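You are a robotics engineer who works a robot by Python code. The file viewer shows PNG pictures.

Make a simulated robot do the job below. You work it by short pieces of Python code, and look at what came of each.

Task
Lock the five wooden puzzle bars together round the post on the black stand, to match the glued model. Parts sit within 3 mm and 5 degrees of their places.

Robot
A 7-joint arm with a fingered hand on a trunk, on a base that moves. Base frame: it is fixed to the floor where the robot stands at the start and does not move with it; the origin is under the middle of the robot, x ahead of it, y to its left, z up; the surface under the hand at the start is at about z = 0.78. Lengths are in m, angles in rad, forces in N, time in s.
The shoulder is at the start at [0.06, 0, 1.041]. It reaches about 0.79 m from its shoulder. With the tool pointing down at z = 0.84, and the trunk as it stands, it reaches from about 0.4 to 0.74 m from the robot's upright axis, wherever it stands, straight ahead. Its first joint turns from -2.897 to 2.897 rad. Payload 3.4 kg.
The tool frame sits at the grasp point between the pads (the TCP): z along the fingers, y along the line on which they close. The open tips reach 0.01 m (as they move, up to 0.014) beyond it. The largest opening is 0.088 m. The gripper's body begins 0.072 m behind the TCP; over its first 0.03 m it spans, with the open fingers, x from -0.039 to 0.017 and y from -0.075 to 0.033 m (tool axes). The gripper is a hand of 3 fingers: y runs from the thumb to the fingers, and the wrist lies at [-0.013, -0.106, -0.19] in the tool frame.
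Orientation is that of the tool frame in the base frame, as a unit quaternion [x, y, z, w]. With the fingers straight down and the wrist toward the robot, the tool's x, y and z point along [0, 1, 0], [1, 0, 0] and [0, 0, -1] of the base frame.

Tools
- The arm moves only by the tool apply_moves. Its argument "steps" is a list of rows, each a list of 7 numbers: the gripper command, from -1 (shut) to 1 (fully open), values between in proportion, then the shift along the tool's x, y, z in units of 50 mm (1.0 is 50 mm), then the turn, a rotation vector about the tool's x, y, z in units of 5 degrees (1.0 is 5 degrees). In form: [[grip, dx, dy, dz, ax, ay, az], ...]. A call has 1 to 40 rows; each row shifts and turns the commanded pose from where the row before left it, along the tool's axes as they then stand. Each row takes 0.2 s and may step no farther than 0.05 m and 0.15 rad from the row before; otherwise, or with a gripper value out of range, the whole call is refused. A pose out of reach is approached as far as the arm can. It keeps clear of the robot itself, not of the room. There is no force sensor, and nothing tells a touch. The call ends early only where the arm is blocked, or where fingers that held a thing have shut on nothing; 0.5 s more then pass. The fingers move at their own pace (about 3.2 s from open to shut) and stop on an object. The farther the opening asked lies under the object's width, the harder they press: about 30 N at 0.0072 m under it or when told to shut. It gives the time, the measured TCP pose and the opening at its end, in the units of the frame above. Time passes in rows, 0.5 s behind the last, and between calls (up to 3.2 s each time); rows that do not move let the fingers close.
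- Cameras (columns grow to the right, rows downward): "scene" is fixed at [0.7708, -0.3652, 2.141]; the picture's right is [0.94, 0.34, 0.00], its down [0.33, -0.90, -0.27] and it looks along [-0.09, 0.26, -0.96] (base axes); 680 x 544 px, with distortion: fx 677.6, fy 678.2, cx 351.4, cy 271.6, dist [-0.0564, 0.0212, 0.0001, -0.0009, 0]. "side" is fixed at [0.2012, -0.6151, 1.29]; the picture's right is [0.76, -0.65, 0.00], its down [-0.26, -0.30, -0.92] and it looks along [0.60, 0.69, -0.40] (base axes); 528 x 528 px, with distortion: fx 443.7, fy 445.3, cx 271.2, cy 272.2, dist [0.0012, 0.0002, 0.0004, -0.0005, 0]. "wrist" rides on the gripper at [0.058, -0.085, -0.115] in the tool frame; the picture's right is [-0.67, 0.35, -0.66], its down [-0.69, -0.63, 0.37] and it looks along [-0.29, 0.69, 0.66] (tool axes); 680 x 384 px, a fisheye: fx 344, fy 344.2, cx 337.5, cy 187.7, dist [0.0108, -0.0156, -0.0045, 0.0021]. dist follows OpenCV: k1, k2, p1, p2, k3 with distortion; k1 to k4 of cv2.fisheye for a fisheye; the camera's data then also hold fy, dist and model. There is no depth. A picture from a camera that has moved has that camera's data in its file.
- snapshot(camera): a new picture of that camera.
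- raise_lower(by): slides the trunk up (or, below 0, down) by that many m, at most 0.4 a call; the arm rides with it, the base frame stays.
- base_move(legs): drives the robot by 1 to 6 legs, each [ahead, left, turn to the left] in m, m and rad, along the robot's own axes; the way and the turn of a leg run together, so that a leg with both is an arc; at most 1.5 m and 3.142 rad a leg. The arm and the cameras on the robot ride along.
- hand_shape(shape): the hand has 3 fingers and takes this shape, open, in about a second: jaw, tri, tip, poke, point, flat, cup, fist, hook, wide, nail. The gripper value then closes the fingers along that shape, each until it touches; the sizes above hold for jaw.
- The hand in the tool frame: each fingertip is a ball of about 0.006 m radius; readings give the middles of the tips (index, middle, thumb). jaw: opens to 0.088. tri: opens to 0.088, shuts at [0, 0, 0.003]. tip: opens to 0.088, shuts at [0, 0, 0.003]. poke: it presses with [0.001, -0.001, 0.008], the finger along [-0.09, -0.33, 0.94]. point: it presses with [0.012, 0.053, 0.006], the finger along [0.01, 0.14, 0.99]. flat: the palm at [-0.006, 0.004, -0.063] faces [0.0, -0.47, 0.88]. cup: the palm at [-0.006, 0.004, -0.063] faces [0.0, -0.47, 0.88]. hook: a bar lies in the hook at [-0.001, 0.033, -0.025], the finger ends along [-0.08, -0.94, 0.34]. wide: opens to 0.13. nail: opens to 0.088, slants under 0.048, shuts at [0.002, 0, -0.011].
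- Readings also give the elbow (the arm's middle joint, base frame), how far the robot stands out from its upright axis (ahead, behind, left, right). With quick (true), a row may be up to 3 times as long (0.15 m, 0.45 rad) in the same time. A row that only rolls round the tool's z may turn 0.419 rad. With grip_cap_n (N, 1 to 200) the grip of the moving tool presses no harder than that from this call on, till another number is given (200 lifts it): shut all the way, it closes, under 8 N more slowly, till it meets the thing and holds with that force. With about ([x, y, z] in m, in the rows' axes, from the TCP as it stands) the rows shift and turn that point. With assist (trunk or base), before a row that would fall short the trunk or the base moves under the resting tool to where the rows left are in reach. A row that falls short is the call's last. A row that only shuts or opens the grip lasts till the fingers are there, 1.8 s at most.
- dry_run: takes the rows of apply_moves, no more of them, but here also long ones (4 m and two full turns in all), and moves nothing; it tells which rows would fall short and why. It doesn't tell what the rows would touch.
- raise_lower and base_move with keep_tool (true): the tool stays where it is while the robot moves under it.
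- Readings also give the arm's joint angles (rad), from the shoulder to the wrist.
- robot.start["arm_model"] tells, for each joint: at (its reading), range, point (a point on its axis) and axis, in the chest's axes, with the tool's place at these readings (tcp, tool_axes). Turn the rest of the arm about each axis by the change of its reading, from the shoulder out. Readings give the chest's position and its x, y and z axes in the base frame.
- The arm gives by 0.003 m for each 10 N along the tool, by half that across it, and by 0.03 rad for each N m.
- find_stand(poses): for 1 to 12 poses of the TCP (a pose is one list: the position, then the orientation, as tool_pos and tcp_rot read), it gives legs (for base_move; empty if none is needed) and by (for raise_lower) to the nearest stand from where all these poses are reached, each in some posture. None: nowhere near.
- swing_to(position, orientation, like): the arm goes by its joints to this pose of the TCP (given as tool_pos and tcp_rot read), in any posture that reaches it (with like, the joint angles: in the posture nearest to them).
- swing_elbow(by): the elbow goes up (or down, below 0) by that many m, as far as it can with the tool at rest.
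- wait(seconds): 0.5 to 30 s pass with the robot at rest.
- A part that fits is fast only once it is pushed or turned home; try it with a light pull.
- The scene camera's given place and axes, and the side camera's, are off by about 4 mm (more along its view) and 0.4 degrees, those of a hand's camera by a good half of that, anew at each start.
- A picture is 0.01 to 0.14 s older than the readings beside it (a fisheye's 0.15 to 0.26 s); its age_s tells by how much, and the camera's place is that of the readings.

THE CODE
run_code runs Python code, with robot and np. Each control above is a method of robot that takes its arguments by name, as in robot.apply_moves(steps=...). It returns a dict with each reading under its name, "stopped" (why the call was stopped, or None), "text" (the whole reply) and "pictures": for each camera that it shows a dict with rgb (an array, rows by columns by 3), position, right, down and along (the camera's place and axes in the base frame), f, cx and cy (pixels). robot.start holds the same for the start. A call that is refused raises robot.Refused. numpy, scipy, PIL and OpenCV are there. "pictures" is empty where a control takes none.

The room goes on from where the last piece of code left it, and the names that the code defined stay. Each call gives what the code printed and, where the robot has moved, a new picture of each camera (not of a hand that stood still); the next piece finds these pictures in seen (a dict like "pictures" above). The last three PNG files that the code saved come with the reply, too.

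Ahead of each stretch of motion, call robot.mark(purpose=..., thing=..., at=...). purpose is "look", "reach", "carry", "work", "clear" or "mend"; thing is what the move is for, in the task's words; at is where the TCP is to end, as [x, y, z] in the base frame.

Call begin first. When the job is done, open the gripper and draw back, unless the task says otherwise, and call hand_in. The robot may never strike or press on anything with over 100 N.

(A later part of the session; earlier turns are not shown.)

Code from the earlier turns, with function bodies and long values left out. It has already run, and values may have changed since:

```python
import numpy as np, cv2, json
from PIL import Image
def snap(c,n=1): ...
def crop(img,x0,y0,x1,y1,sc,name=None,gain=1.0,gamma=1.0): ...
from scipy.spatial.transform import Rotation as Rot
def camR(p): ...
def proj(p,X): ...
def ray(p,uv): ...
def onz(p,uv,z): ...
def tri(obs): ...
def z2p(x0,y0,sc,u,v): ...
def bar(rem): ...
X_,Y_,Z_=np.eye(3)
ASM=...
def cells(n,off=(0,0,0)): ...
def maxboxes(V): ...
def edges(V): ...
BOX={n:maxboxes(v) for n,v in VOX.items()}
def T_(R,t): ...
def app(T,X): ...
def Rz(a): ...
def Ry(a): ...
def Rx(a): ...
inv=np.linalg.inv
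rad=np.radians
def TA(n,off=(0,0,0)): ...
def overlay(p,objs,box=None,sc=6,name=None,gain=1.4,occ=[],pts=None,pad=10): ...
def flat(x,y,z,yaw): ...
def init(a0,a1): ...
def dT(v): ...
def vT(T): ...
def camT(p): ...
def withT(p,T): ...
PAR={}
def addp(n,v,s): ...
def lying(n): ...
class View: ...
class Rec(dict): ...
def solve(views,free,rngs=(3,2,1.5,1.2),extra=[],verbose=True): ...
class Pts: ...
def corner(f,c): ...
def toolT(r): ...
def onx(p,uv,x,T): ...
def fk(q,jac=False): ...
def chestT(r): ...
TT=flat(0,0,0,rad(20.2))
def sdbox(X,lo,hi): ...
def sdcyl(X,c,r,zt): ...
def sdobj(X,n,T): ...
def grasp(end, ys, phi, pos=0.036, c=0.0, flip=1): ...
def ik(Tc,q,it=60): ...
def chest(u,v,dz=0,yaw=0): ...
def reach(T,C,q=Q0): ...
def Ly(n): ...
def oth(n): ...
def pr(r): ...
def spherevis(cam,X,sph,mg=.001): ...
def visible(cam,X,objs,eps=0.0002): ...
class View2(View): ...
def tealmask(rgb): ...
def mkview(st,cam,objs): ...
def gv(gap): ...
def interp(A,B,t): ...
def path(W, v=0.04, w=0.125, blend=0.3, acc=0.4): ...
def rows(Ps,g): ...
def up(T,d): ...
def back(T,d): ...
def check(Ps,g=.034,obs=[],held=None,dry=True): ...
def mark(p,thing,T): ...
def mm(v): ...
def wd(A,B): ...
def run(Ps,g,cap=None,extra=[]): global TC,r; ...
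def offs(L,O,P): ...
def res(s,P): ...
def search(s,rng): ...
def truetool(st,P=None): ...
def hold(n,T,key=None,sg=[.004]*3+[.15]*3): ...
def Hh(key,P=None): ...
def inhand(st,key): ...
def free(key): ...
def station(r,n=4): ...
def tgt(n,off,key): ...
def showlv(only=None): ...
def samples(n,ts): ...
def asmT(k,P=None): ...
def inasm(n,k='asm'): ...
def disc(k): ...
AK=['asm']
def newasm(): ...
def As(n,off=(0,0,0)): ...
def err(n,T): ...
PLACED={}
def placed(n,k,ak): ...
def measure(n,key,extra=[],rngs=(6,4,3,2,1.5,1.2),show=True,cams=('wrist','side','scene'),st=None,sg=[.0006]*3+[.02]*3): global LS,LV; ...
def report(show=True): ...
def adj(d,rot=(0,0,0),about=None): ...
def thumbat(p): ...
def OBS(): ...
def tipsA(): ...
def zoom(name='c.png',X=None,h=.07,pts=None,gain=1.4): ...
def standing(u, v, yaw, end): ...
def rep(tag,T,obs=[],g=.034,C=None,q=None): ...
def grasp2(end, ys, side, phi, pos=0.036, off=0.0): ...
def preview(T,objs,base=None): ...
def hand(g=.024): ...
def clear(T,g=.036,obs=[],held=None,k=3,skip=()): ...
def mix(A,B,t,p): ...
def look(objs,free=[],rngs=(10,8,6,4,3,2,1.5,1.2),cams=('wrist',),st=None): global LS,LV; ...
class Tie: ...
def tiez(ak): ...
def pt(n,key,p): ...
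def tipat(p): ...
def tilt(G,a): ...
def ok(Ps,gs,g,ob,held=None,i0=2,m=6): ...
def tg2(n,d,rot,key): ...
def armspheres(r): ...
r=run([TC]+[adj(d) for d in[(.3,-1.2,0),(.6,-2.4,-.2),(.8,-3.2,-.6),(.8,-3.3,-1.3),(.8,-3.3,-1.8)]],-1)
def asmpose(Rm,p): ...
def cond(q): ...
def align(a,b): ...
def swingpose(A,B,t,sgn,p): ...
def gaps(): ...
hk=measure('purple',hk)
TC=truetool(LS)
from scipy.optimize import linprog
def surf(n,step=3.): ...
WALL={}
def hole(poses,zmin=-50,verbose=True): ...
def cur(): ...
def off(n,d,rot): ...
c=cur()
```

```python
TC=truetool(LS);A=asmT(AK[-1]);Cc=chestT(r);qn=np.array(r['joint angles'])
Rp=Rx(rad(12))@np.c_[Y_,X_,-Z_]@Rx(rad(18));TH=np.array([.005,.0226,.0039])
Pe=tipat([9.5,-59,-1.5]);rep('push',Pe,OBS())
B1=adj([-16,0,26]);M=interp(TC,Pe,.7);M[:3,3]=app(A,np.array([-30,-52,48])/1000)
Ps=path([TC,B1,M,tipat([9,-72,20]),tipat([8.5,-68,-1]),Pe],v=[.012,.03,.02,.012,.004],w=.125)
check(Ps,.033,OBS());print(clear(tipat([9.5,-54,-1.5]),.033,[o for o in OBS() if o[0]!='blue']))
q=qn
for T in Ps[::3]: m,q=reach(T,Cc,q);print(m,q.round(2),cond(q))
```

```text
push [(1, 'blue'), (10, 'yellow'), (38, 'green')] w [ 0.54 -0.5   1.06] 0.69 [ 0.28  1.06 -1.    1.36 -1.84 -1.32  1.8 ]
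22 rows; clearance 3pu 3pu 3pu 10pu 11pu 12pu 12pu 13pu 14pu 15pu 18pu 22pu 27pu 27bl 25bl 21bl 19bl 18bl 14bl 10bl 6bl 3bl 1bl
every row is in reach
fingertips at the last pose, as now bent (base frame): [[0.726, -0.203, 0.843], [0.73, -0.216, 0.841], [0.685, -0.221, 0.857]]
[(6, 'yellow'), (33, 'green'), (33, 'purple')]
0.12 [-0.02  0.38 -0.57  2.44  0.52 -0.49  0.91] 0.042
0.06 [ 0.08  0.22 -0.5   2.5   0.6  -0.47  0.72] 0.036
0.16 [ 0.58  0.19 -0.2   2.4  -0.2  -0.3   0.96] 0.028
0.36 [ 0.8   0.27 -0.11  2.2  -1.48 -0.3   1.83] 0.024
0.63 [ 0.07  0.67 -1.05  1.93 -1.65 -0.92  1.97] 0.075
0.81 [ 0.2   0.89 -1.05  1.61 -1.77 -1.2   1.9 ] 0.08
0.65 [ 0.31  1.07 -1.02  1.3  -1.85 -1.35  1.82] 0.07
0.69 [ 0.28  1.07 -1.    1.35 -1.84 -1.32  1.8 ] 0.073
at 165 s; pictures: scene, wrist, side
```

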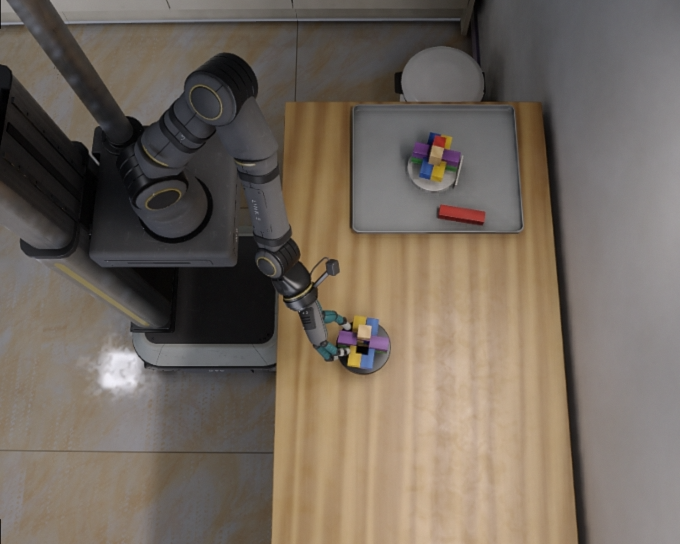

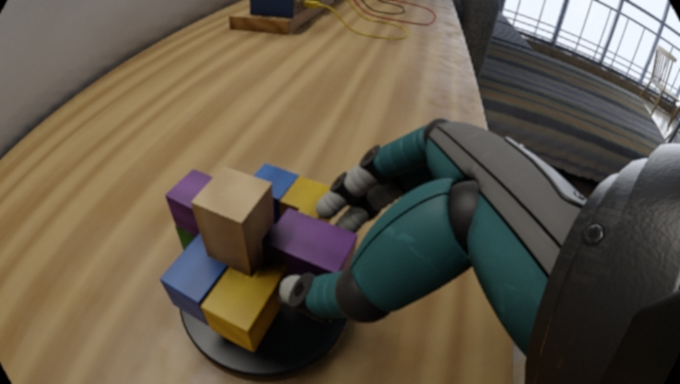

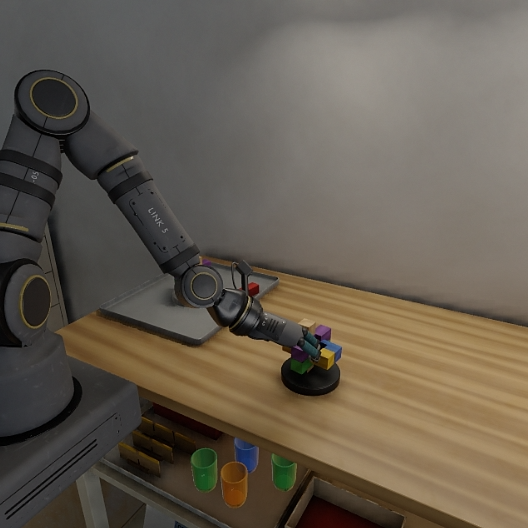

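```python
def track(Ps,q,C,sub=4):
    out=[];q=q.copy()
    for A_,B_ in zip(Ps[:-1],Ps[1:]):
        for t in np.arange(1,sub+1)/sub:
            T=inv(C)@interp(A_,B_,t)
            for _ in range(6):
                F,J,_p=fk(q,True);e=np.r_[T[:3,3]-F[:3,3],Rot.from_matrix(T[:3,:3]@F[:3,:3].T).as_rotvec()]
                q+=J.T@np.linalg.solve(J@J.T+1e-5*np.eye(6),e)
        out.append(q.copy())
    return out
Pe=tipat([9.5,-60,-1.5])
m,qe=reach(Pe,Cc,np.array([.5,.7,-.3,1.4,0,1.2,-.2]));print(m,qe.round(2))
def via(t,t7,p):
    q=qn+(qe-qn)*t;q[6]=qn[6]+(qe[6]-qn[6])*t7;T=Cc@fk(q);print((app(inv(A),T[:3,3])*1000).round());T[:3,:3]=Rot.from_matrix(T[:3,:3]).as_matrix();T[:3,3]=app(A,np.array(p)/1000);return T
Ps=path([TC,B1,via(.4,.4,[-40,-25,50]),via(.75,.75,[-22,-62,42]),tipat([9,-72,18]),tipat([8.5,-69,-1]),Pe],v=[.012,.03,.03,.02,.012,.004],w=.125)
check(Ps,.033,OBS())
for q in track(Ps,qn,Cc)[::2]: print(q.round(2),cond(q))
```

```text
1.08 [ 0.97  0.79  0.13  1.36  0.36  0.93 -0.95]
[-32. -20. -59.]
[-20. -30. -50.]
24 rows; clearance 3pu 3pu 3pu 10pu 12pu 13pu 14pu 16pu 17pu 19pu 20pu 21pu 22ye 21ye 20bl 19bl 19bl 18bl 18bl 17bl 15bl 11bl 7bl 4bl 2bl
every row is in reach
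fingertips at the last pose, as now bent (base frame): [[0.727, -0.203, 0.844], [0.731, -0.217, 0.842], [0.686, -0.222, 0.857]]
[-0.49  0.59 -1.04  2.45  0.15 -0.4   1.48] 0.056
[-0.59  0.49 -1.18  2.5   0.13 -0.36  1.41] 0.053
[-0.5   0.38 -1.17  2.4  -0.09 -0.14  1.28] 0.045
[-0.23  0.3  -0.92  2.26 -0.25  0.09  1.14] 0.031
[ 0.12  0.29 -0.58  2.1  -0.19  0.3   0.82] 0.037
[ 0.37  0.36 -0.37  1.93 -0.04  0.46  0.42] 0.053
[ 0.6   0.45 -0.19  1.76  0.11  0.61  0.03] 0.071
[ 0.74  0.57 -0.08  1.57  0.18  0.78 -0.27] 0.081
[ 0.87  0.66  0.03  1.45  0.25  0.87 -0.57] 0.075
[ 0.98  0.76  0.13  1.33  0.31  0.96 -0.85] 0.07
[ 1.01  0.81  0.16  1.32  0.32  0.95 -0.94] 0.069
[ 1.    0.8   0.17  1.35  0.32  0.93 -0.93] 0.07
at 165 s; pictures: scene, wrist, side
```

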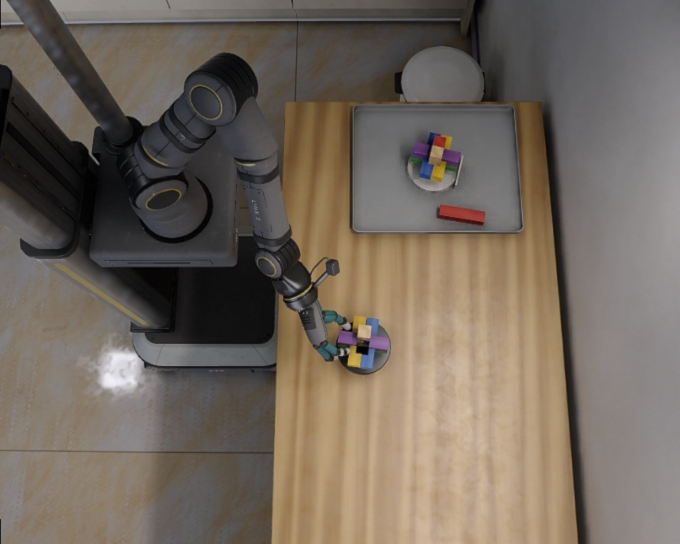

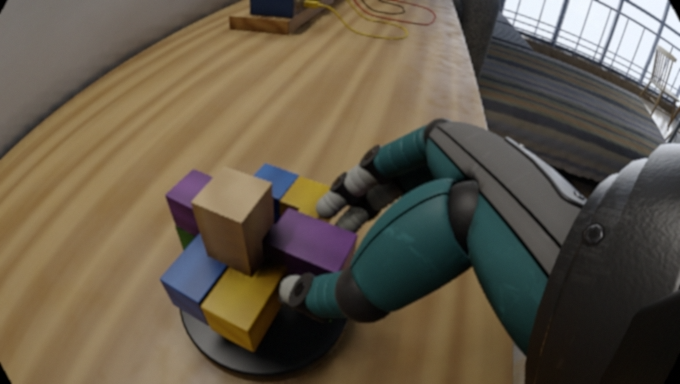

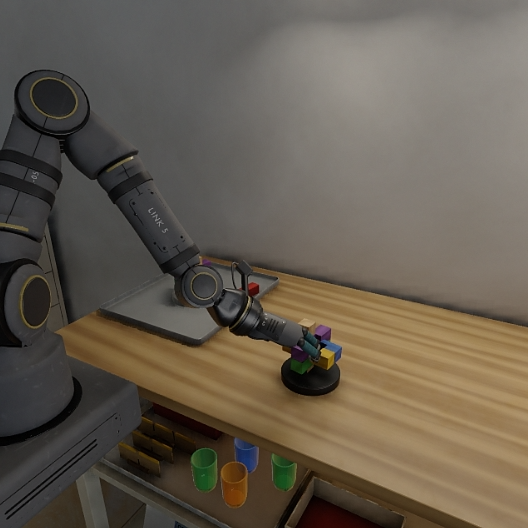

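```python
Pe=tipat([9.5,-60.5,-1.5])
Ps=path([TC,B1,via(.4,.4,[-40,-25,50]),via(.75,.75,[-22,-62,42]),tipat([9,-72,18]),tipat([8.5,-69,-1]),Pe],v=[.012,.03,.03,.02,.012,.004],w=.125)
mark('mend','blue bar',Pe);run(Ps,gv(.034));measure(None,None);print(tipsA());hole(cur())
```

```text
[-32. -20. -59.]
[-20. -30. -50.]
stopped None | t 170.5 | tool_pos [0.7087, -0.2164, 0.853] | tcp_rot [0.592, 0.783, -0.058, -0.179] | finger_gap 0.0324 | fingertips [[0.0051, 0.0226, 0.0039], [-0.0091, 0.0223, 0.0035], [0.0002, -0.0243, 0.0035]] | joint angles [1.025, 0.81, 0.197, 1.344, 0.3, 0.929, -0.922] | robot x, y, heading [0.207, -0.0544, 0.355] | chest position [0.2044, -0.0502, 1.0396] | 
read-cmd [ 0.05 -2.38  0.08  0.19  0.14 -0.02] cam-cmd None fk-cmd [-0.45 -1.64 -2.15  0.35  0.27  0.11]
res [('wrist', 590, 0.2), ('side', 242, 0.19), ('scene', 314, 0.22)]
stand moved [ 0.13 -0.16 -0.01 -0.06  0.03 -0.03] [ 0.703  -0.146   0.845   0.2415] view noise [-0.71 -0.55 -0.28  0.09 -0.1   0.06]
green vs place [-1.11  0.08  0.28 -1.38 -1.91 -2.41]
blue vs place [-0.82 -1.52 -0.72  1.61 -1.54 -1.86]
yellow vs place [-0.5   0.18 -1.35  1.23  1.03 -1.38]
purple vs place [-0.51  0.15 -1.05  0.06 -0.07 -2.74]
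true-cmd [-0.29 -2.23 -0.01  0.05  0.17 -0.06] true-read [-0.34  0.15 -0.09 -0.15  0.03 -0.05]
[[  8.6 -62.3  -1.5]
 [  8.5 -76.3  -4. ]
 [-35.8 -70.2  12.1]]
gap each side 0.03 red at [-1.05 -0.72] [ 1.09 -0.01 -1.85] ['blue+Y', 'green+X', 'post+Y', 'yellow-X', 'yellow-Y']
at 171 s; pictures: scene, wrist, side, a.png, b.png
```

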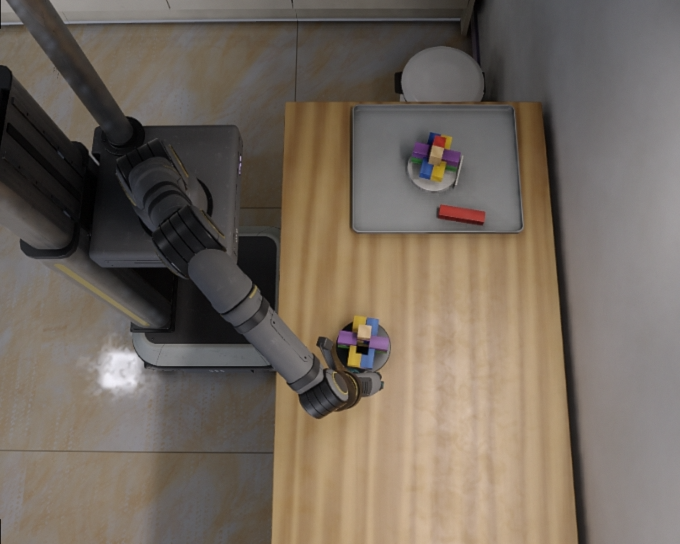

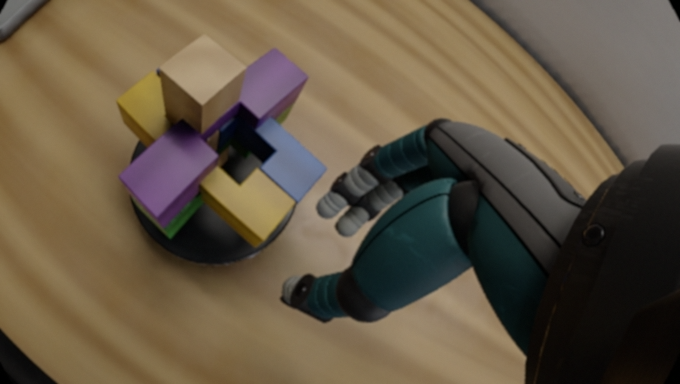

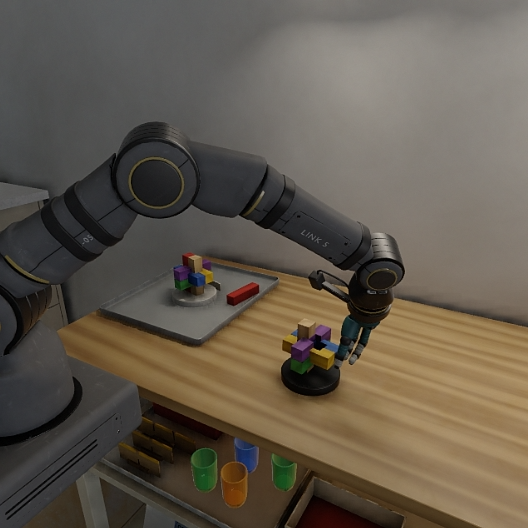

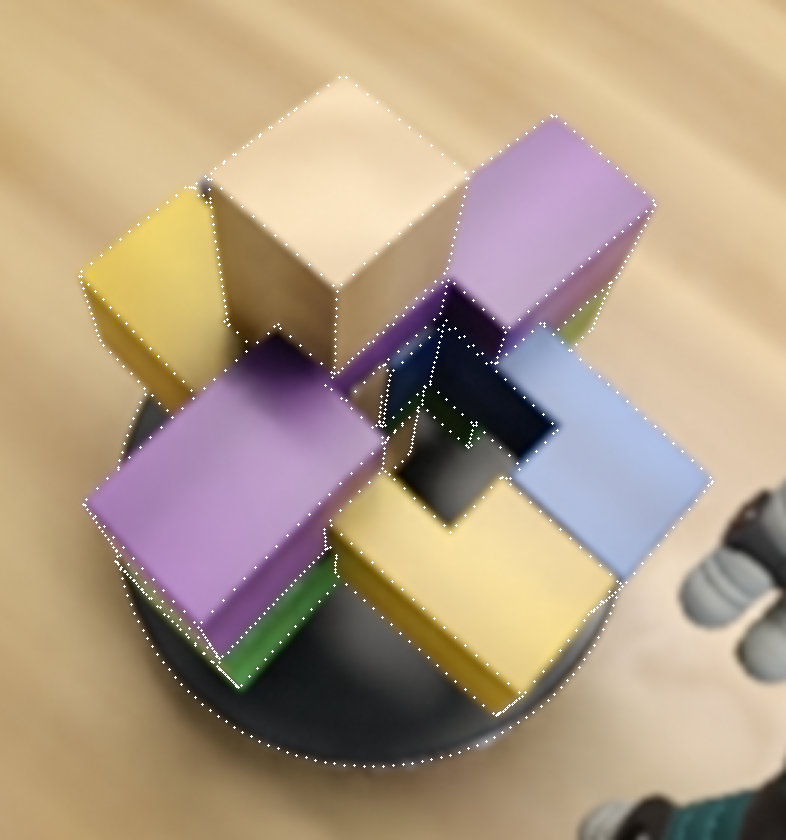

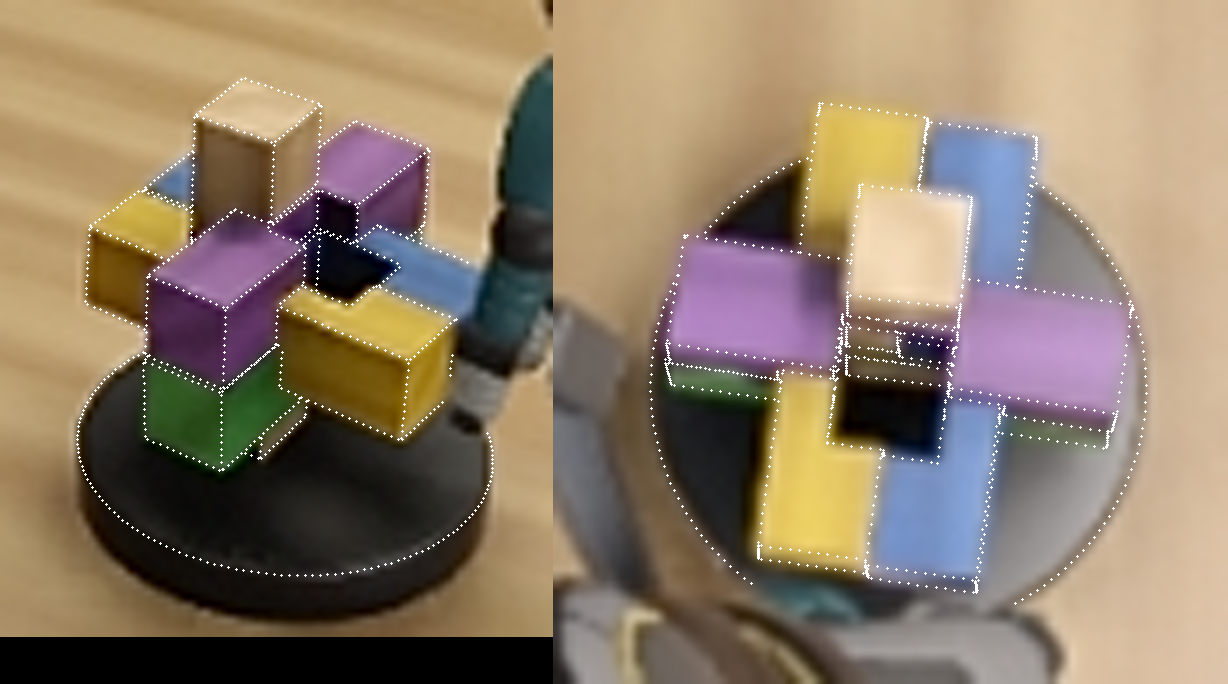

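```python
TC=truetool(LS);G=adj([1.5,6.8,0]);mark('mend','blue bar',G)
run(path([TC,G],v=.003),gv(.034));measure(None,None,sg=[.001]*3+[.02]*3);print(tipsA());hole(cur())
```

```text
stopped None | t 171.9 | tool_pos [0.7082, -0.2094, 0.8523] | tcp_rot [0.593, 0.783, -0.058, -0.179] | finger_gap 0.0324 | fingertips [[0.0051, 0.0226, 0.0039], [-0.0091, 0.0223, 0.0035], [0.0002, -0.0243, 0.0035]] | joint angles [1.018, 0.792, 0.199, 1.37, 0.302, 0.913, -0.913] | robot x, y, heading [0.207, -0.0544, 0.355] | chest position [0.2044, -0.0502, 1.0396] | 
read-cmd [ 0.01 -0.12 -0.61  0.13 -0.03 -0.04] cam-cmd None fk-cmd [-0.09 -0.54 -0.64  0.15 -0.03 -0.02]
res [('wrist', 601, 0.23), ('side', 238, 0.2), ('scene', 299, 0.24)]
stand moved [-0.06  0.1  -0.    0.17  0.02 -0.02] [ 0.703  -0.1459  0.845   0.2445] view noise [ 0.23 -0.23 -0.57  0.08 -0.06  0.05]
green vs place [-1.09  0.03  0.38 -1.31 -1.63 -2.41]
blue vs place [-0.81 -0.65 -1.06  0.74 -2.06 -1.65]
yellow vs place [-0.49  0.37 -1.63  1.55  0.95 -1.36]
purple vs place [-0.02  0.23 -1.52  0.15 -0.08 -2.42]
true-cmd [0.16 1.04 0.75 0.01 0.04 0.04] true-read [ 0.15  1.16  1.36 -0.12  0.07  0.08]
[[ 10.4 -54.7  -0.8]
 [ 10.2 -68.6  -3.3]
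 [-34.  -62.5  12.9]]
gap each side 0.01 red at [-1.03  0.06] [-0.14 -0.08 -1.99] ['blue+X', 'blue+Y', 'green+X', 'post+Y', 'purple-X', 'yellow-X']
at 172 s; pictures: scene, wrist, side, a.png, b.png
```

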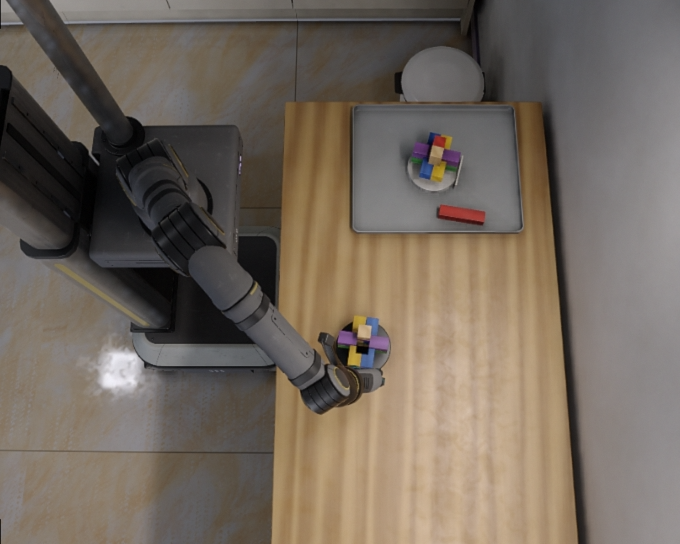

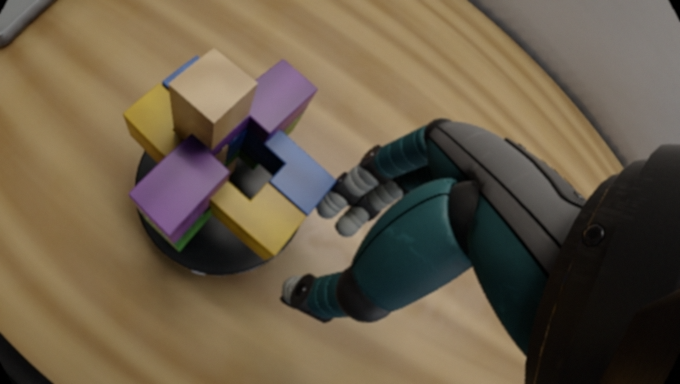

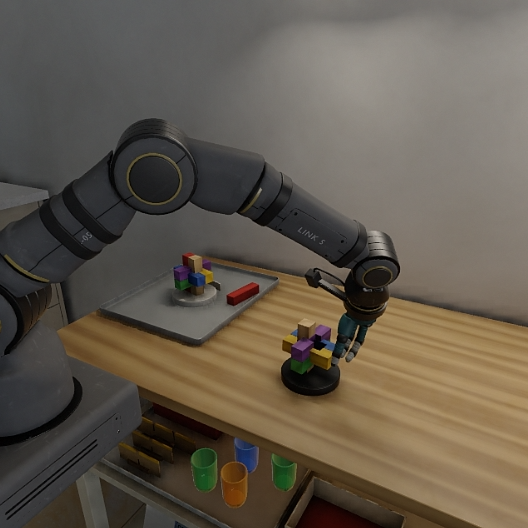

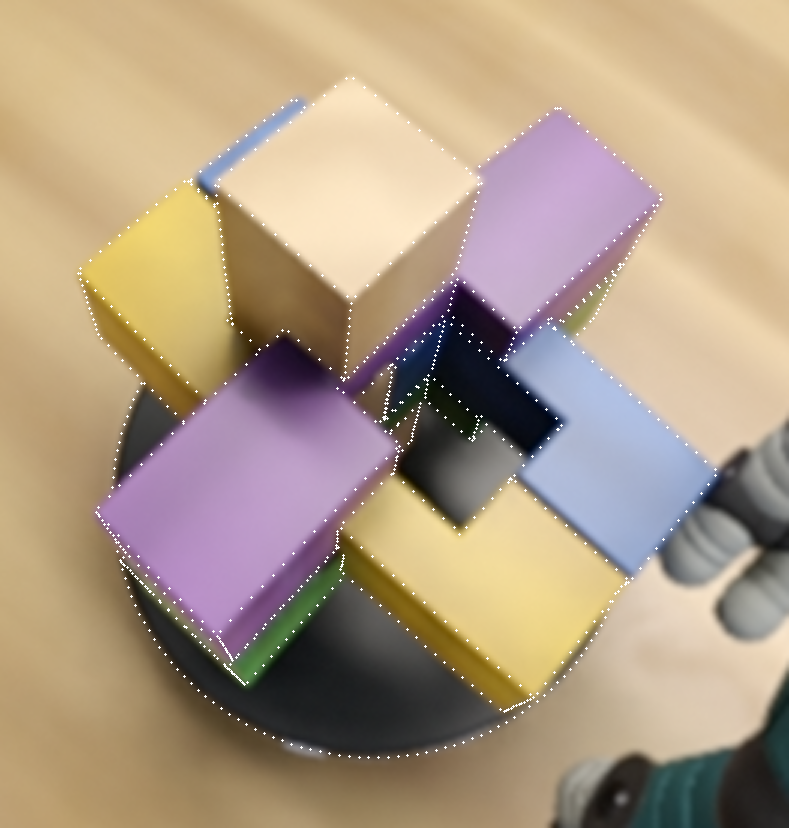

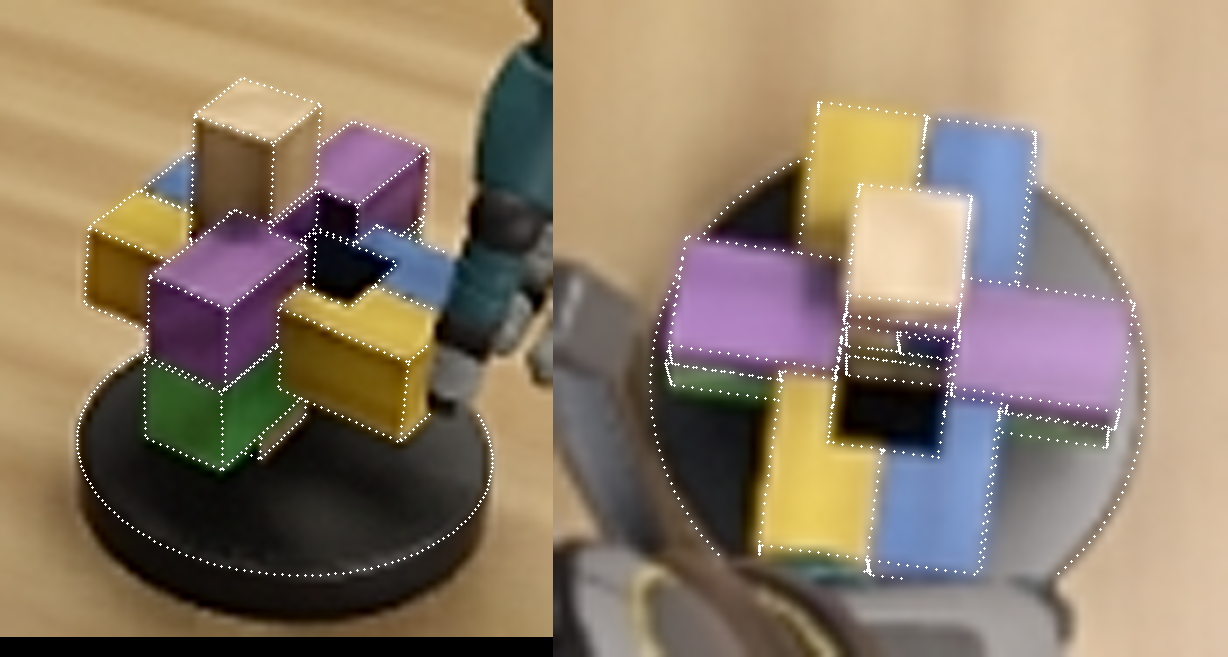

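```python
TC=truetool(LS);G=adj([.9,.6,0]);mark('mend','blue bar',G)
run(path([TC,G],v=.002),gv(.034));measure(None,None,sg=[.001]*3+[.02]*3);print(tipsA());hole(cur())
```

```text
stopped None | t 172.8 | tool_pos [0.71, -0.209, 0.8541] | tcp_rot [0.593, 0.783, -0.058, -0.179] | finger_gap 0.0324 | fingertips [[0.0051, 0.0226, 0.0039], [-0.0091, 0.0223, 0.0035], [0.0002, -0.0243, 0.0035]] | joint angles [1.014, 0.792, 0.199, 1.368, 0.302, 0.915, -0.909] | robot x, y, heading [0.207, -0.0544, 0.355] | chest position [0.2044, -0.0501, 1.0396] | 
read-cmd [ 0.92 -1.56  0.44  0.12 -0.07 -0.08] cam-cmd None fk-cmd [ 0.   -0.53 -0.77  0.22 -0.03 -0.01]
res [('wrist', 595, 0.24), ('side', 237, 0.19), ('scene', 300, 0.25)]
stand moved [-0.04  0.01  0.   -0.04  0.01 -0.03] [ 0.7029 -0.1458  0.845   0.2438] view noise [ 0.52 -0.3   1.21  0.11 -0.04  0.05]
green vs place [-1.07  0.08  0.43 -1.56 -1.54 -2.23]
blue vs place [-0.76 -0.33 -0.91  1.19 -2.15 -1.5 ]
yellow vs place [-0.52  0.21 -1.48  1.47  0.92 -1.33]
purple vs place [ 0.02  0.26 -1.67  0.11 -0.2  -2.43]
true-cmd [-0.56 -0.2  -0.63 -0.01 -0.01 -0.02] true-read [-1.48  1.36 -1.06 -0.13  0.06  0.06]
[[ 10.8 -54.1  -1.4]
 [ 10.6 -68.1  -3.9]
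 [-33.7 -61.9  12.2]]
gap each side 0.00 red at [-1.01  0.16] [-0.   -0.2  -2.15] ['blue+X', 'post+Y', 'purple-X', 'yellow-X']
at 173 s; pictures: scene, wrist, side, a.png, b.png
```

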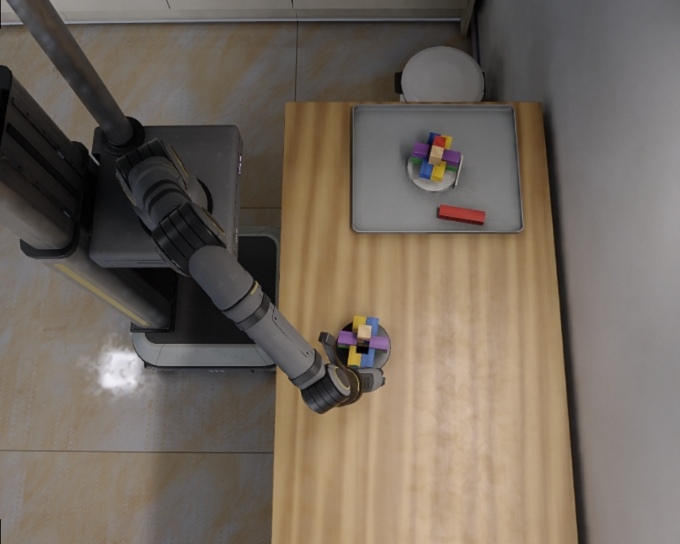

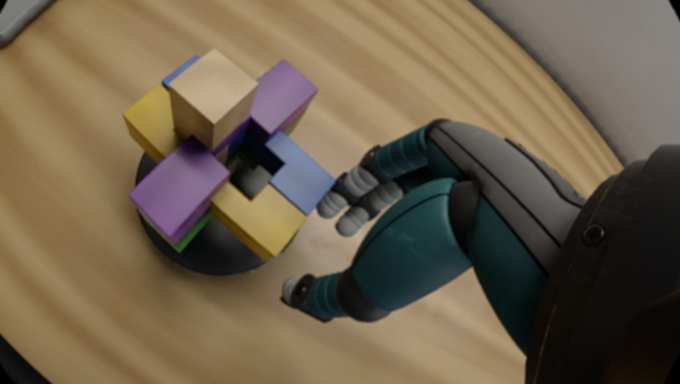

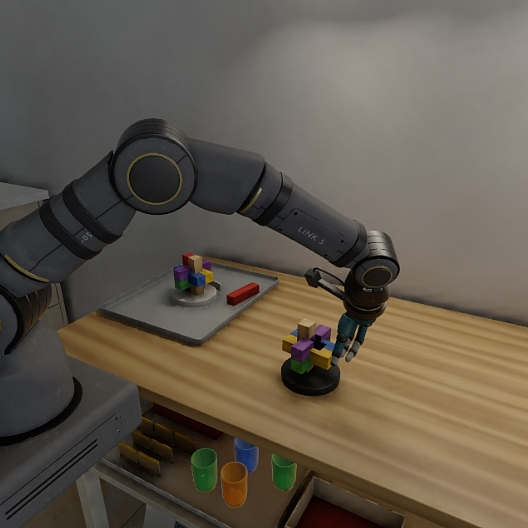

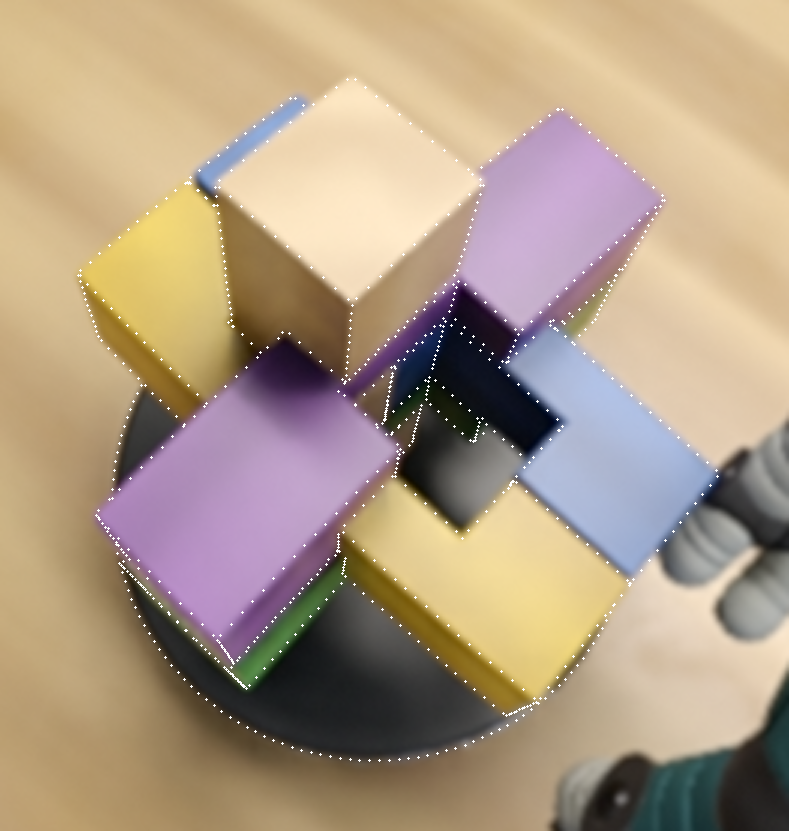

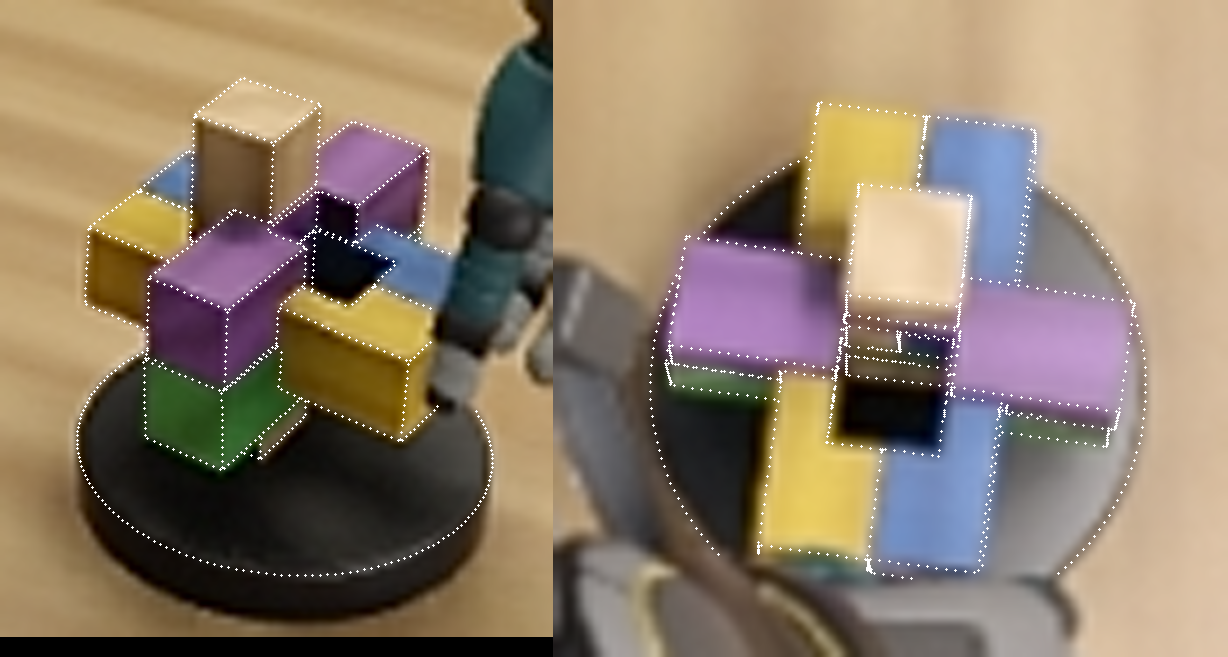

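```python
Cc=chestT(r);qn=np.array(r['joint angles']);print((inv(TT)@Ly('red')).round(3),app(inv(TT),PAR['mod'][:3]))
for end in(-1,1):
  for ys in(1,-1):
    for ph in(0,20,35,45,55,65):
      for tl in(0,):
        G=tilt(grasp(end,ys,ph,pos=.036,c=.0015),tl);T=Ly('red')@G
        m,q=reach(T,Cc,np.array([0,.9,0,1.3,0,1.,0.]))
        print(end,ys,ph,tl,m,q.round(1),clear(T,.034,[]))
```

```text
[[ 0.986  0.169  0.     0.817]
 [-0.169  0.986  0.    -0.101]
 [ 0.     0.     1.     0.797]
 [ 0.     0.     0.     1.   ]] [0.7607 0.0075 0.8487]
-1 1 0 0 0.77 [ 0.4  1.3  0.7  0.9  0.   1.1 -1.6] [(7, 'table'), (8, 'model'), (10, 'rim')]
-1 1 20 0 0.83 [ 0.8  1.2  1.   1.4 -0.4  0.6 -1.6] [(5, 'table'), (7, 'model'), (10, 'rim')]
-1 1 35 0 0.78 [ 0.9  1.3  1.1  1.6 -0.7  0.3 -1.5] [(1, 'model'), (3, 'table'), (10, 'rim')]
-1 1 45 0 0.8 [ 1.   1.3  1.   1.8 -1.1  0.  -1.3] [(1, 'model'), (2, 'table'), (9, 'rim')]
-1 1 55 0 0.73 [ 0.3  0.9  0.2  1.8 -1.  -0.7 -0.9] [(1, 'model'), (2, 'table'), (7, 'rim')]
-1 1 65 0 0.69 [ 0.2  0.9  0.   1.9 -0.8 -1.  -1. ] [(-4, 'table'), (-3, 'model'), (3, 'rim')]
-1 -1 0 0 0.45 [-0.4  1.4 -0.6  0.5  0.   1.5  1.9] [(2, 'model'), (6, 'rim'), (7, 'table')]
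-1 -1 20 0 0.72 [-0.8  1.3 -1.   1.2  0.3  1.   2.1] [(-3, 'model'), (4, 'rim'), (5, 'table')]
-1 -1 35 0 0.59 [-1.   1.5 -1.2  1.4  0.5  0.7  2.2] [(2, 'model'), (2, 'rim'), (3, 'table')]
-1 -1 45 0 0.47 [-1.2  1.6 -1.3  1.5  0.6  0.6  2.3] [(1, 'rim'), (2, 'model'), (2, 'table')]
-1 -1 55 0 0.31 [-1.2  1.7 -1.3  1.6  0.7  0.5  2.5] [(0, 'rim'), (1, 'table'), (4, 'model')]
-1 -1 65 0 0.92 [-0.4  1.1 -0.   1.6  1.5 -1.1  0.8] [(-2, 'rim'), (0, 'table'), (7, 'model')]
1 1 0 0 -0.047 [ 0.3  1.4  0.5  0.4  0.1  1.3 -1.6] [(-1, 'rim'), (7, 'table'), (42, 'card')]
1 1 20 0 -0.112 [ 0.2  1.6  0.4  0.   0.1  1.7 -1.4] [(-1, 'rim'), (5, 'table'), (47, 'card')]
1 1 35 0 -0.158 [ 0.2  1.7  0.4  0.   0.2  1.9 -1.3] [(-1, 'rim'), (3, 'table'), (29, 'wall')]
1 1 45 0 -0.168 [ 0.3  1.4  0.4  0.6  0.2  1.6 -1.2] [(-1, 'rim'), (2, 'table'), (4, 'wall')]
1 1 55 0 -0.204 [ 0.3  1.5  0.4  0.6  0.2  1.8 -1.1] [(-15, 'wall'), (-1, 'rim'), (1, 'table')]
1 1 65 0 -0.221 [ 0.3  1.5  0.4  0.5  0.3  1.8 -1. ] [(-30, 'wall'), (-1, 'rim'), (0, 'table')]
1 -1 0 0 -0.06 [-0.4  1.4 -0.6  0.6  0.   1.4  1.9] [(-3, 'rim'), (7, 'table'), (43, 'model')]
1 -1 20 0 -0.127 [-0.2  1.6 -0.4  0.1 -0.   1.9  1.7] [(-4, 'rim'), (5, 'table'), (33, 'wall')]
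1 -1 35 0 -0.16 [-0.2  1.7 -0.4  0.  -0.1  2.   1.5] [(-6, 'rim'), (3, 'table'), (11, 'wall')]
1 -1 45 0 -0.18 [-0.3  1.4 -0.4  0.6 -0.1  1.8  1.5] [(-15, 'wall'), (-7, 'rim'), (2, 'table')]
1 -1 55 0 -0.202 [-0.3  1.4 -0.4  0.6 -0.1  1.8  1.3] [(-38, 'wall'), (-8, 'rim'), (2, 'table')]
1 -1 65 0 -0.232 [-0.3  1.5 -0.3  0.5 -0.1  1.8  1.2] [(-56, 'wall'), (-9, 'rim'), (-4, 'table')]
at 173 s; pictures: none, as the robot has not moved
```

```python
print(ASM['red'])
def redT(k,off=(0,0,0)):
    # -a end up; c axis turned k*90 deg from -Y
    a=-Z_;c=Rz(k*np.pi/2)@(-Y_);return T_(np.c_[a,np.cross(c,a),c],np.array([0,-.012,0])+off)
ims=[]
for ph in(20,28,35,45):
    for tl in(0,-8,8):
        for pos in(.036,):
            G=tilt(grasp(-1,1,ph,pos=pos,c=.002),tl);print(ph,tl,pos,clear(Ly('red')@G,.032,[]))
    G=grasp(-1,1,ph,pos=.036,c=.002)
    for k in(0,-1):
        for z in(.075,.0):
            T=asmT(AK[-1])@redT(k,[0,0,z])@G;q=rep(f'   k{k} z{z}',T,OBS(),.024);print('        ',cond(q))
    if ph in(20,35):
        row=[]
        for k in(0,-1):
            B_=asmT(AK[-1])@redT(k,[0,0,.075]);row.append(np.array(preview(B_@G,[('post',As('post')),('red',B_)]+OBS())))
        ims.append(np.hstack(row))
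Image.fromarray(np.vstack(ims).astype(np.uint8)).save('c.png')
```

```text
(array([[0., 1., 0.],
       [0., 0., 1.],
       [1., 0., 0.]]), [0, -1, 0])
20 0 0.036 [(5, 'table'), (7, 'model'), (11, 'rim')]
20 -8 0.036 [(5, 'table'), (8, 'rim'), (10, 'model')]
20 8 0.036 [(2, 'table'), (3, 'model'), (13, 'card')]
   k0 z0.075 [(52, 'post'), (75, 'purple'), (87, 'blue')] w [ 0.48 -0.57  1.01] 0.61 [ 1.45  1.09  0.67  1.19  0.67  1.4  -0.69]
         0.066
   k0 z0.0 [(2, 'purple'), (7, 'post'), (12, 'blue')] w [ 0.48 -0.57  0.94] 0.62 [ 1.39  1.25  0.58  1.11  0.68  1.38 -0.81]
         0.062
   k-1 z0.075 [(57, 'post'), (78, 'purple'), (88, 'blue')] w [ 0.43 -0.27  1.01] -0.132 [-0.21  0.35 -0.86  2.54  2.86  0.9  -1.55]
         0.061
   k-1 z0.0 [(-14, 'post'), (9, 'purple'), (13, 'blue')] w [ 0.43 -0.27  0.94] -0.122 [ 1.41  0.75  0.69  2.46  2.86  1.23 -2.26]
         0.083
28 0 0.036 [(4, 'model'), (4, 'table'), (11, 'rim')]
28 -8 0.036 [(5, 'table'), (6, 'model'), (7, 'rim')]
28 8 0.036 [(1, 'model'), (2, 'table'), (13, 'rim')]
   k0 z0.075 [(53, 'post'), (76, 'purple'), (87, 'blue')] w [ 0.48 -0.56  1.04] 0.67 [ 1.43  0.99  0.62  1.25  0.67  1.34 -0.76]
         0.069
   k0 z0.0 [(2, 'purple'), (6, 'post'), (12, 'blue')] w [ 0.48 -0.56  0.96] 0.71 [ 1.38  1.15  0.54  1.21  0.67  1.3  -0.88]
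         0.066
   k-1 z0.075 [(58, 'post'), (78, 'purple'), (88, 'blue')] w [ 0.44 -0.27  1.04] 0.07 [-0.78  1.06 -1.47  2.48  2.79  0.73 -0.56]
         0.066
   k-1 z0.0 [(-14, 'post'), (9, 'purple'), (13, 'blue')] w [ 0.44 -0.27  0.96] -0.143 [-0.2   0.66 -0.81  2.48  2.86  0.92 -1.41]
         0.072
35 0 0.036 [(1, 'model'), (4, 'table'), (11, 'rim')]
35 -8 0.036 [(3, 'model'), (5, 'table'), (6, 'rim')]
35 8 0.036 [(-2, 'model'), (1, 'table'), (13, 'rim')]
   k0 z0.075 [(54, 'post'), (76, 'purple'), (88, 'blue')] w [ 0.48 -0.55  1.06] 0.72 [ 1.41  0.9   0.57  1.31  0.68  1.28 -0.82]
         0.071
   k0 z0.0 [(3, 'purple'), (5, 'post'), (13, 'blue')] w [ 0.48 -0.55  0.98] 0.79 [ 1.37  1.05  0.51  1.29  0.68  1.22 -0.95]
         0.069
   k-1 z0.075 [(58, 'post'), (79, 'purple'), (89, 'blue')] w [ 0.45 -0.27  1.06] 0.13 [-0.81  1.13 -1.56  2.44  2.51  0.67 -0.35]
         0.06
   k-1 z0.0 [(-14, 'post'), (9, 'purple'), (14, 'blue')] w [ 0.45 -0.27  0.98] 0.15 [ 0.99  0.44  0.39  2.41  0.36 -0.83  0.87]
         0.065
45 0 0.036 [(1, 'model'), (3, 'table'), (9, 'rim')]
45 -8 0.036 [(3, 'model'), (5, 'rim'), (5, 'table')]
45 8 0.036 [(-1, 'model'), (1, 'table'), (13, 'rim')]
   k0 z0.075 [(55, 'post'), (77, 'purple'), (88, 'blue')] w [ 0.49 -0.53  1.08] 0.81 [ 1.35  0.76  0.48  1.41  0.7   1.2  -0.92]
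         0.073
   k0 z0.0 [(5, 'post'), (5, 'purple'), (14, 'blue')] w [ 0.49 -0.53  1.01] 0.91 [ 1.33  0.91  0.45  1.42  0.7   1.1  -1.04]
         0.072
   k-1 z0.075 [(58, 'post'), (79, 'purple'), (90, 'blue')] w [ 0.47 -0.27  1.08] 0.21 [ 0.84  0.08  0.28  2.35  0.95 -0.39  0.31]
         0.03
   k-1 z0.0 [(-14, 'post'), (9, 'purple'), (15, 'blue')] w [ 0.47 -0.27  1.01] 0.21 [ 0.9   0.35  0.34  2.36  0.63 -0.62  0.6 ]
         0.05
at 173 s; pictures: none, as the robot has not moved
```

```python
im=np.vstack(ims).astype(np.uint8);Image.fromarray(im).resize((1500,884),Image.LANCZOS).save('c.png')
```

```text
at 173 s; pictures: c.png
```

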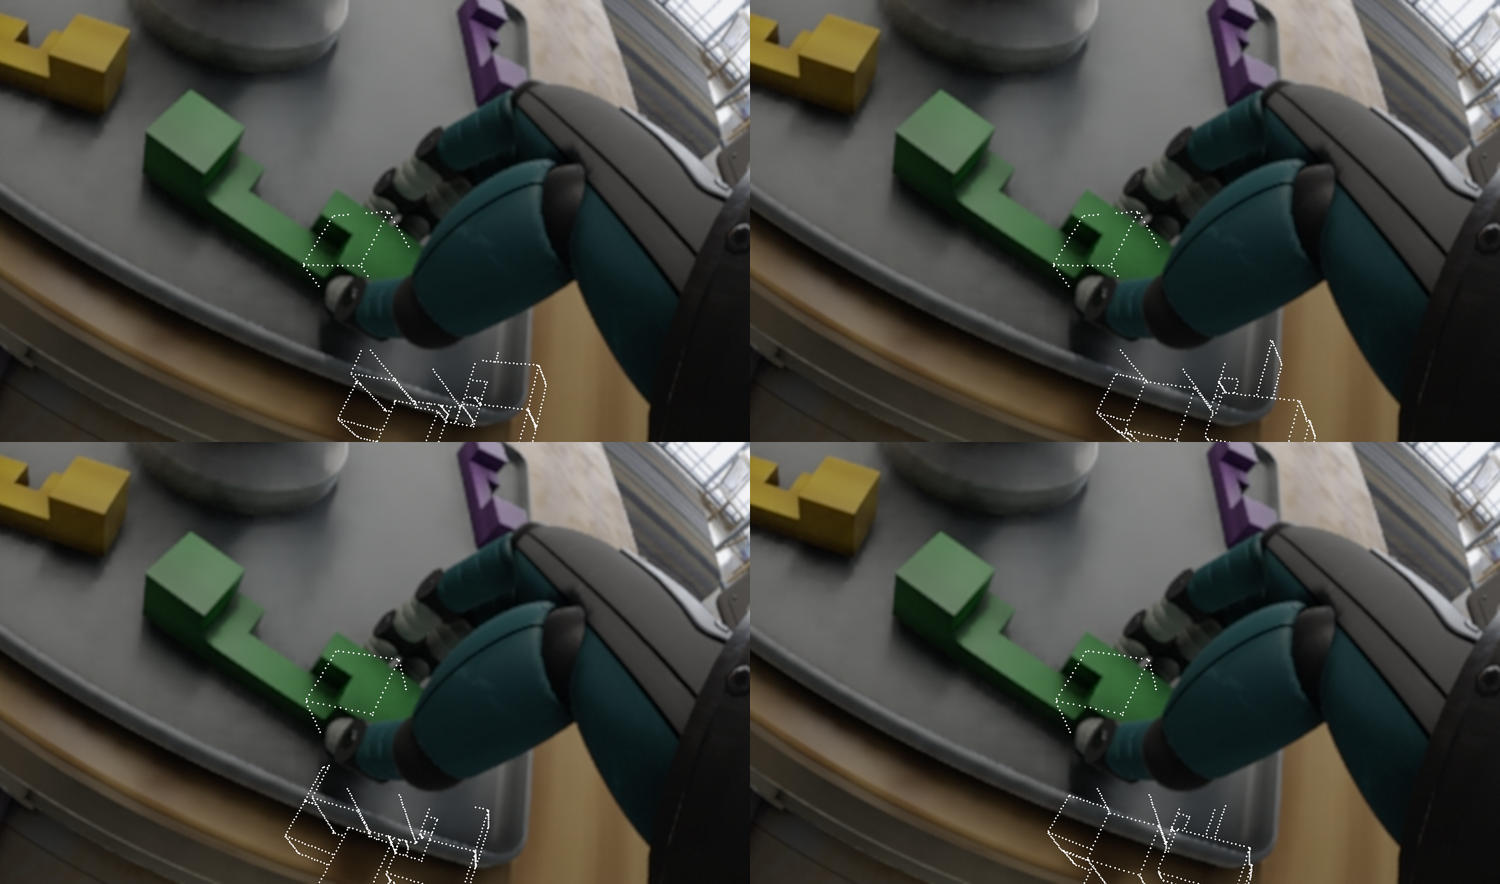

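```python
G3=tilt(grasp(-1,1,24,pos=.037,c=.0018),-3)
TC=truetool(LS);Gp=Ly('red')@G3;print(clear(Gp,.033,[]))
ra=Ly('red')[:3,0]
def sh(T,d): T=T.copy();T[:3,3]+=d;return T
Pre=sh(Gp,-ra*.022+Z_*.016);print(clear(Pre,.033,[('red',Ly('red'))]))
ob=OBS()+[('red',Ly('red'))]
Ps=path([TC,adj([0,-14,6]),mix(TC,Pre,.12,[.615,-.43,.935]),mix(TC,Pre,.65,[.70,-.24,.93]),mix(TC,Pre,.97,[.745,-.125,.85]),Pre],v=[.012,.03,.04,.035,.012],w=.125)
check(Ps,.033,ob)
for q in track(Ps,qn,Cc)[::3]: print(q.round(2),cond(q))
```

```text
[(6, 'model'), (6, 'table'), (10, 'rim')]
[(-1, 'model'), (9, 'red'), (21, 'rim')]
21 rows; clearance -2bl 2bl 10bl 20bl 44po 40po 39po 34po 35po 49po 70po 90bl 108bl 110ri 85ri 64ri 42re 30mo 19mo 10mo 3mo -1mo
every row is in reach
fingertips at the last pose, as now bent (base frame): [[0.734, 0.197, 0.813], [0.746, 0.2, 0.82], [0.748, 0.152, 0.814]]
[ 1.02  0.79  0.2   1.35  0.3   0.92 -0.91] 0.07
[ 1.02  0.71  0.25  1.31  0.3   1.04 -0.98] 0.069
[ 1.03  0.59  0.4   1.49  0.37  0.94 -1.25] 0.072
[ 1.02  0.56  0.57  1.63  0.42  0.82 -1.53] 0.07
[ 0.97  0.65  0.71  1.68  0.42  0.69 -1.82] 0.068
[ 0.85  0.86  0.79  1.65  0.33  0.55 -2.09] 0.071
[ 0.77  0.96  0.78  1.61  0.3   0.49 -2.13] 0.072
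at 173 s; pictures: scene, wrist, side
```

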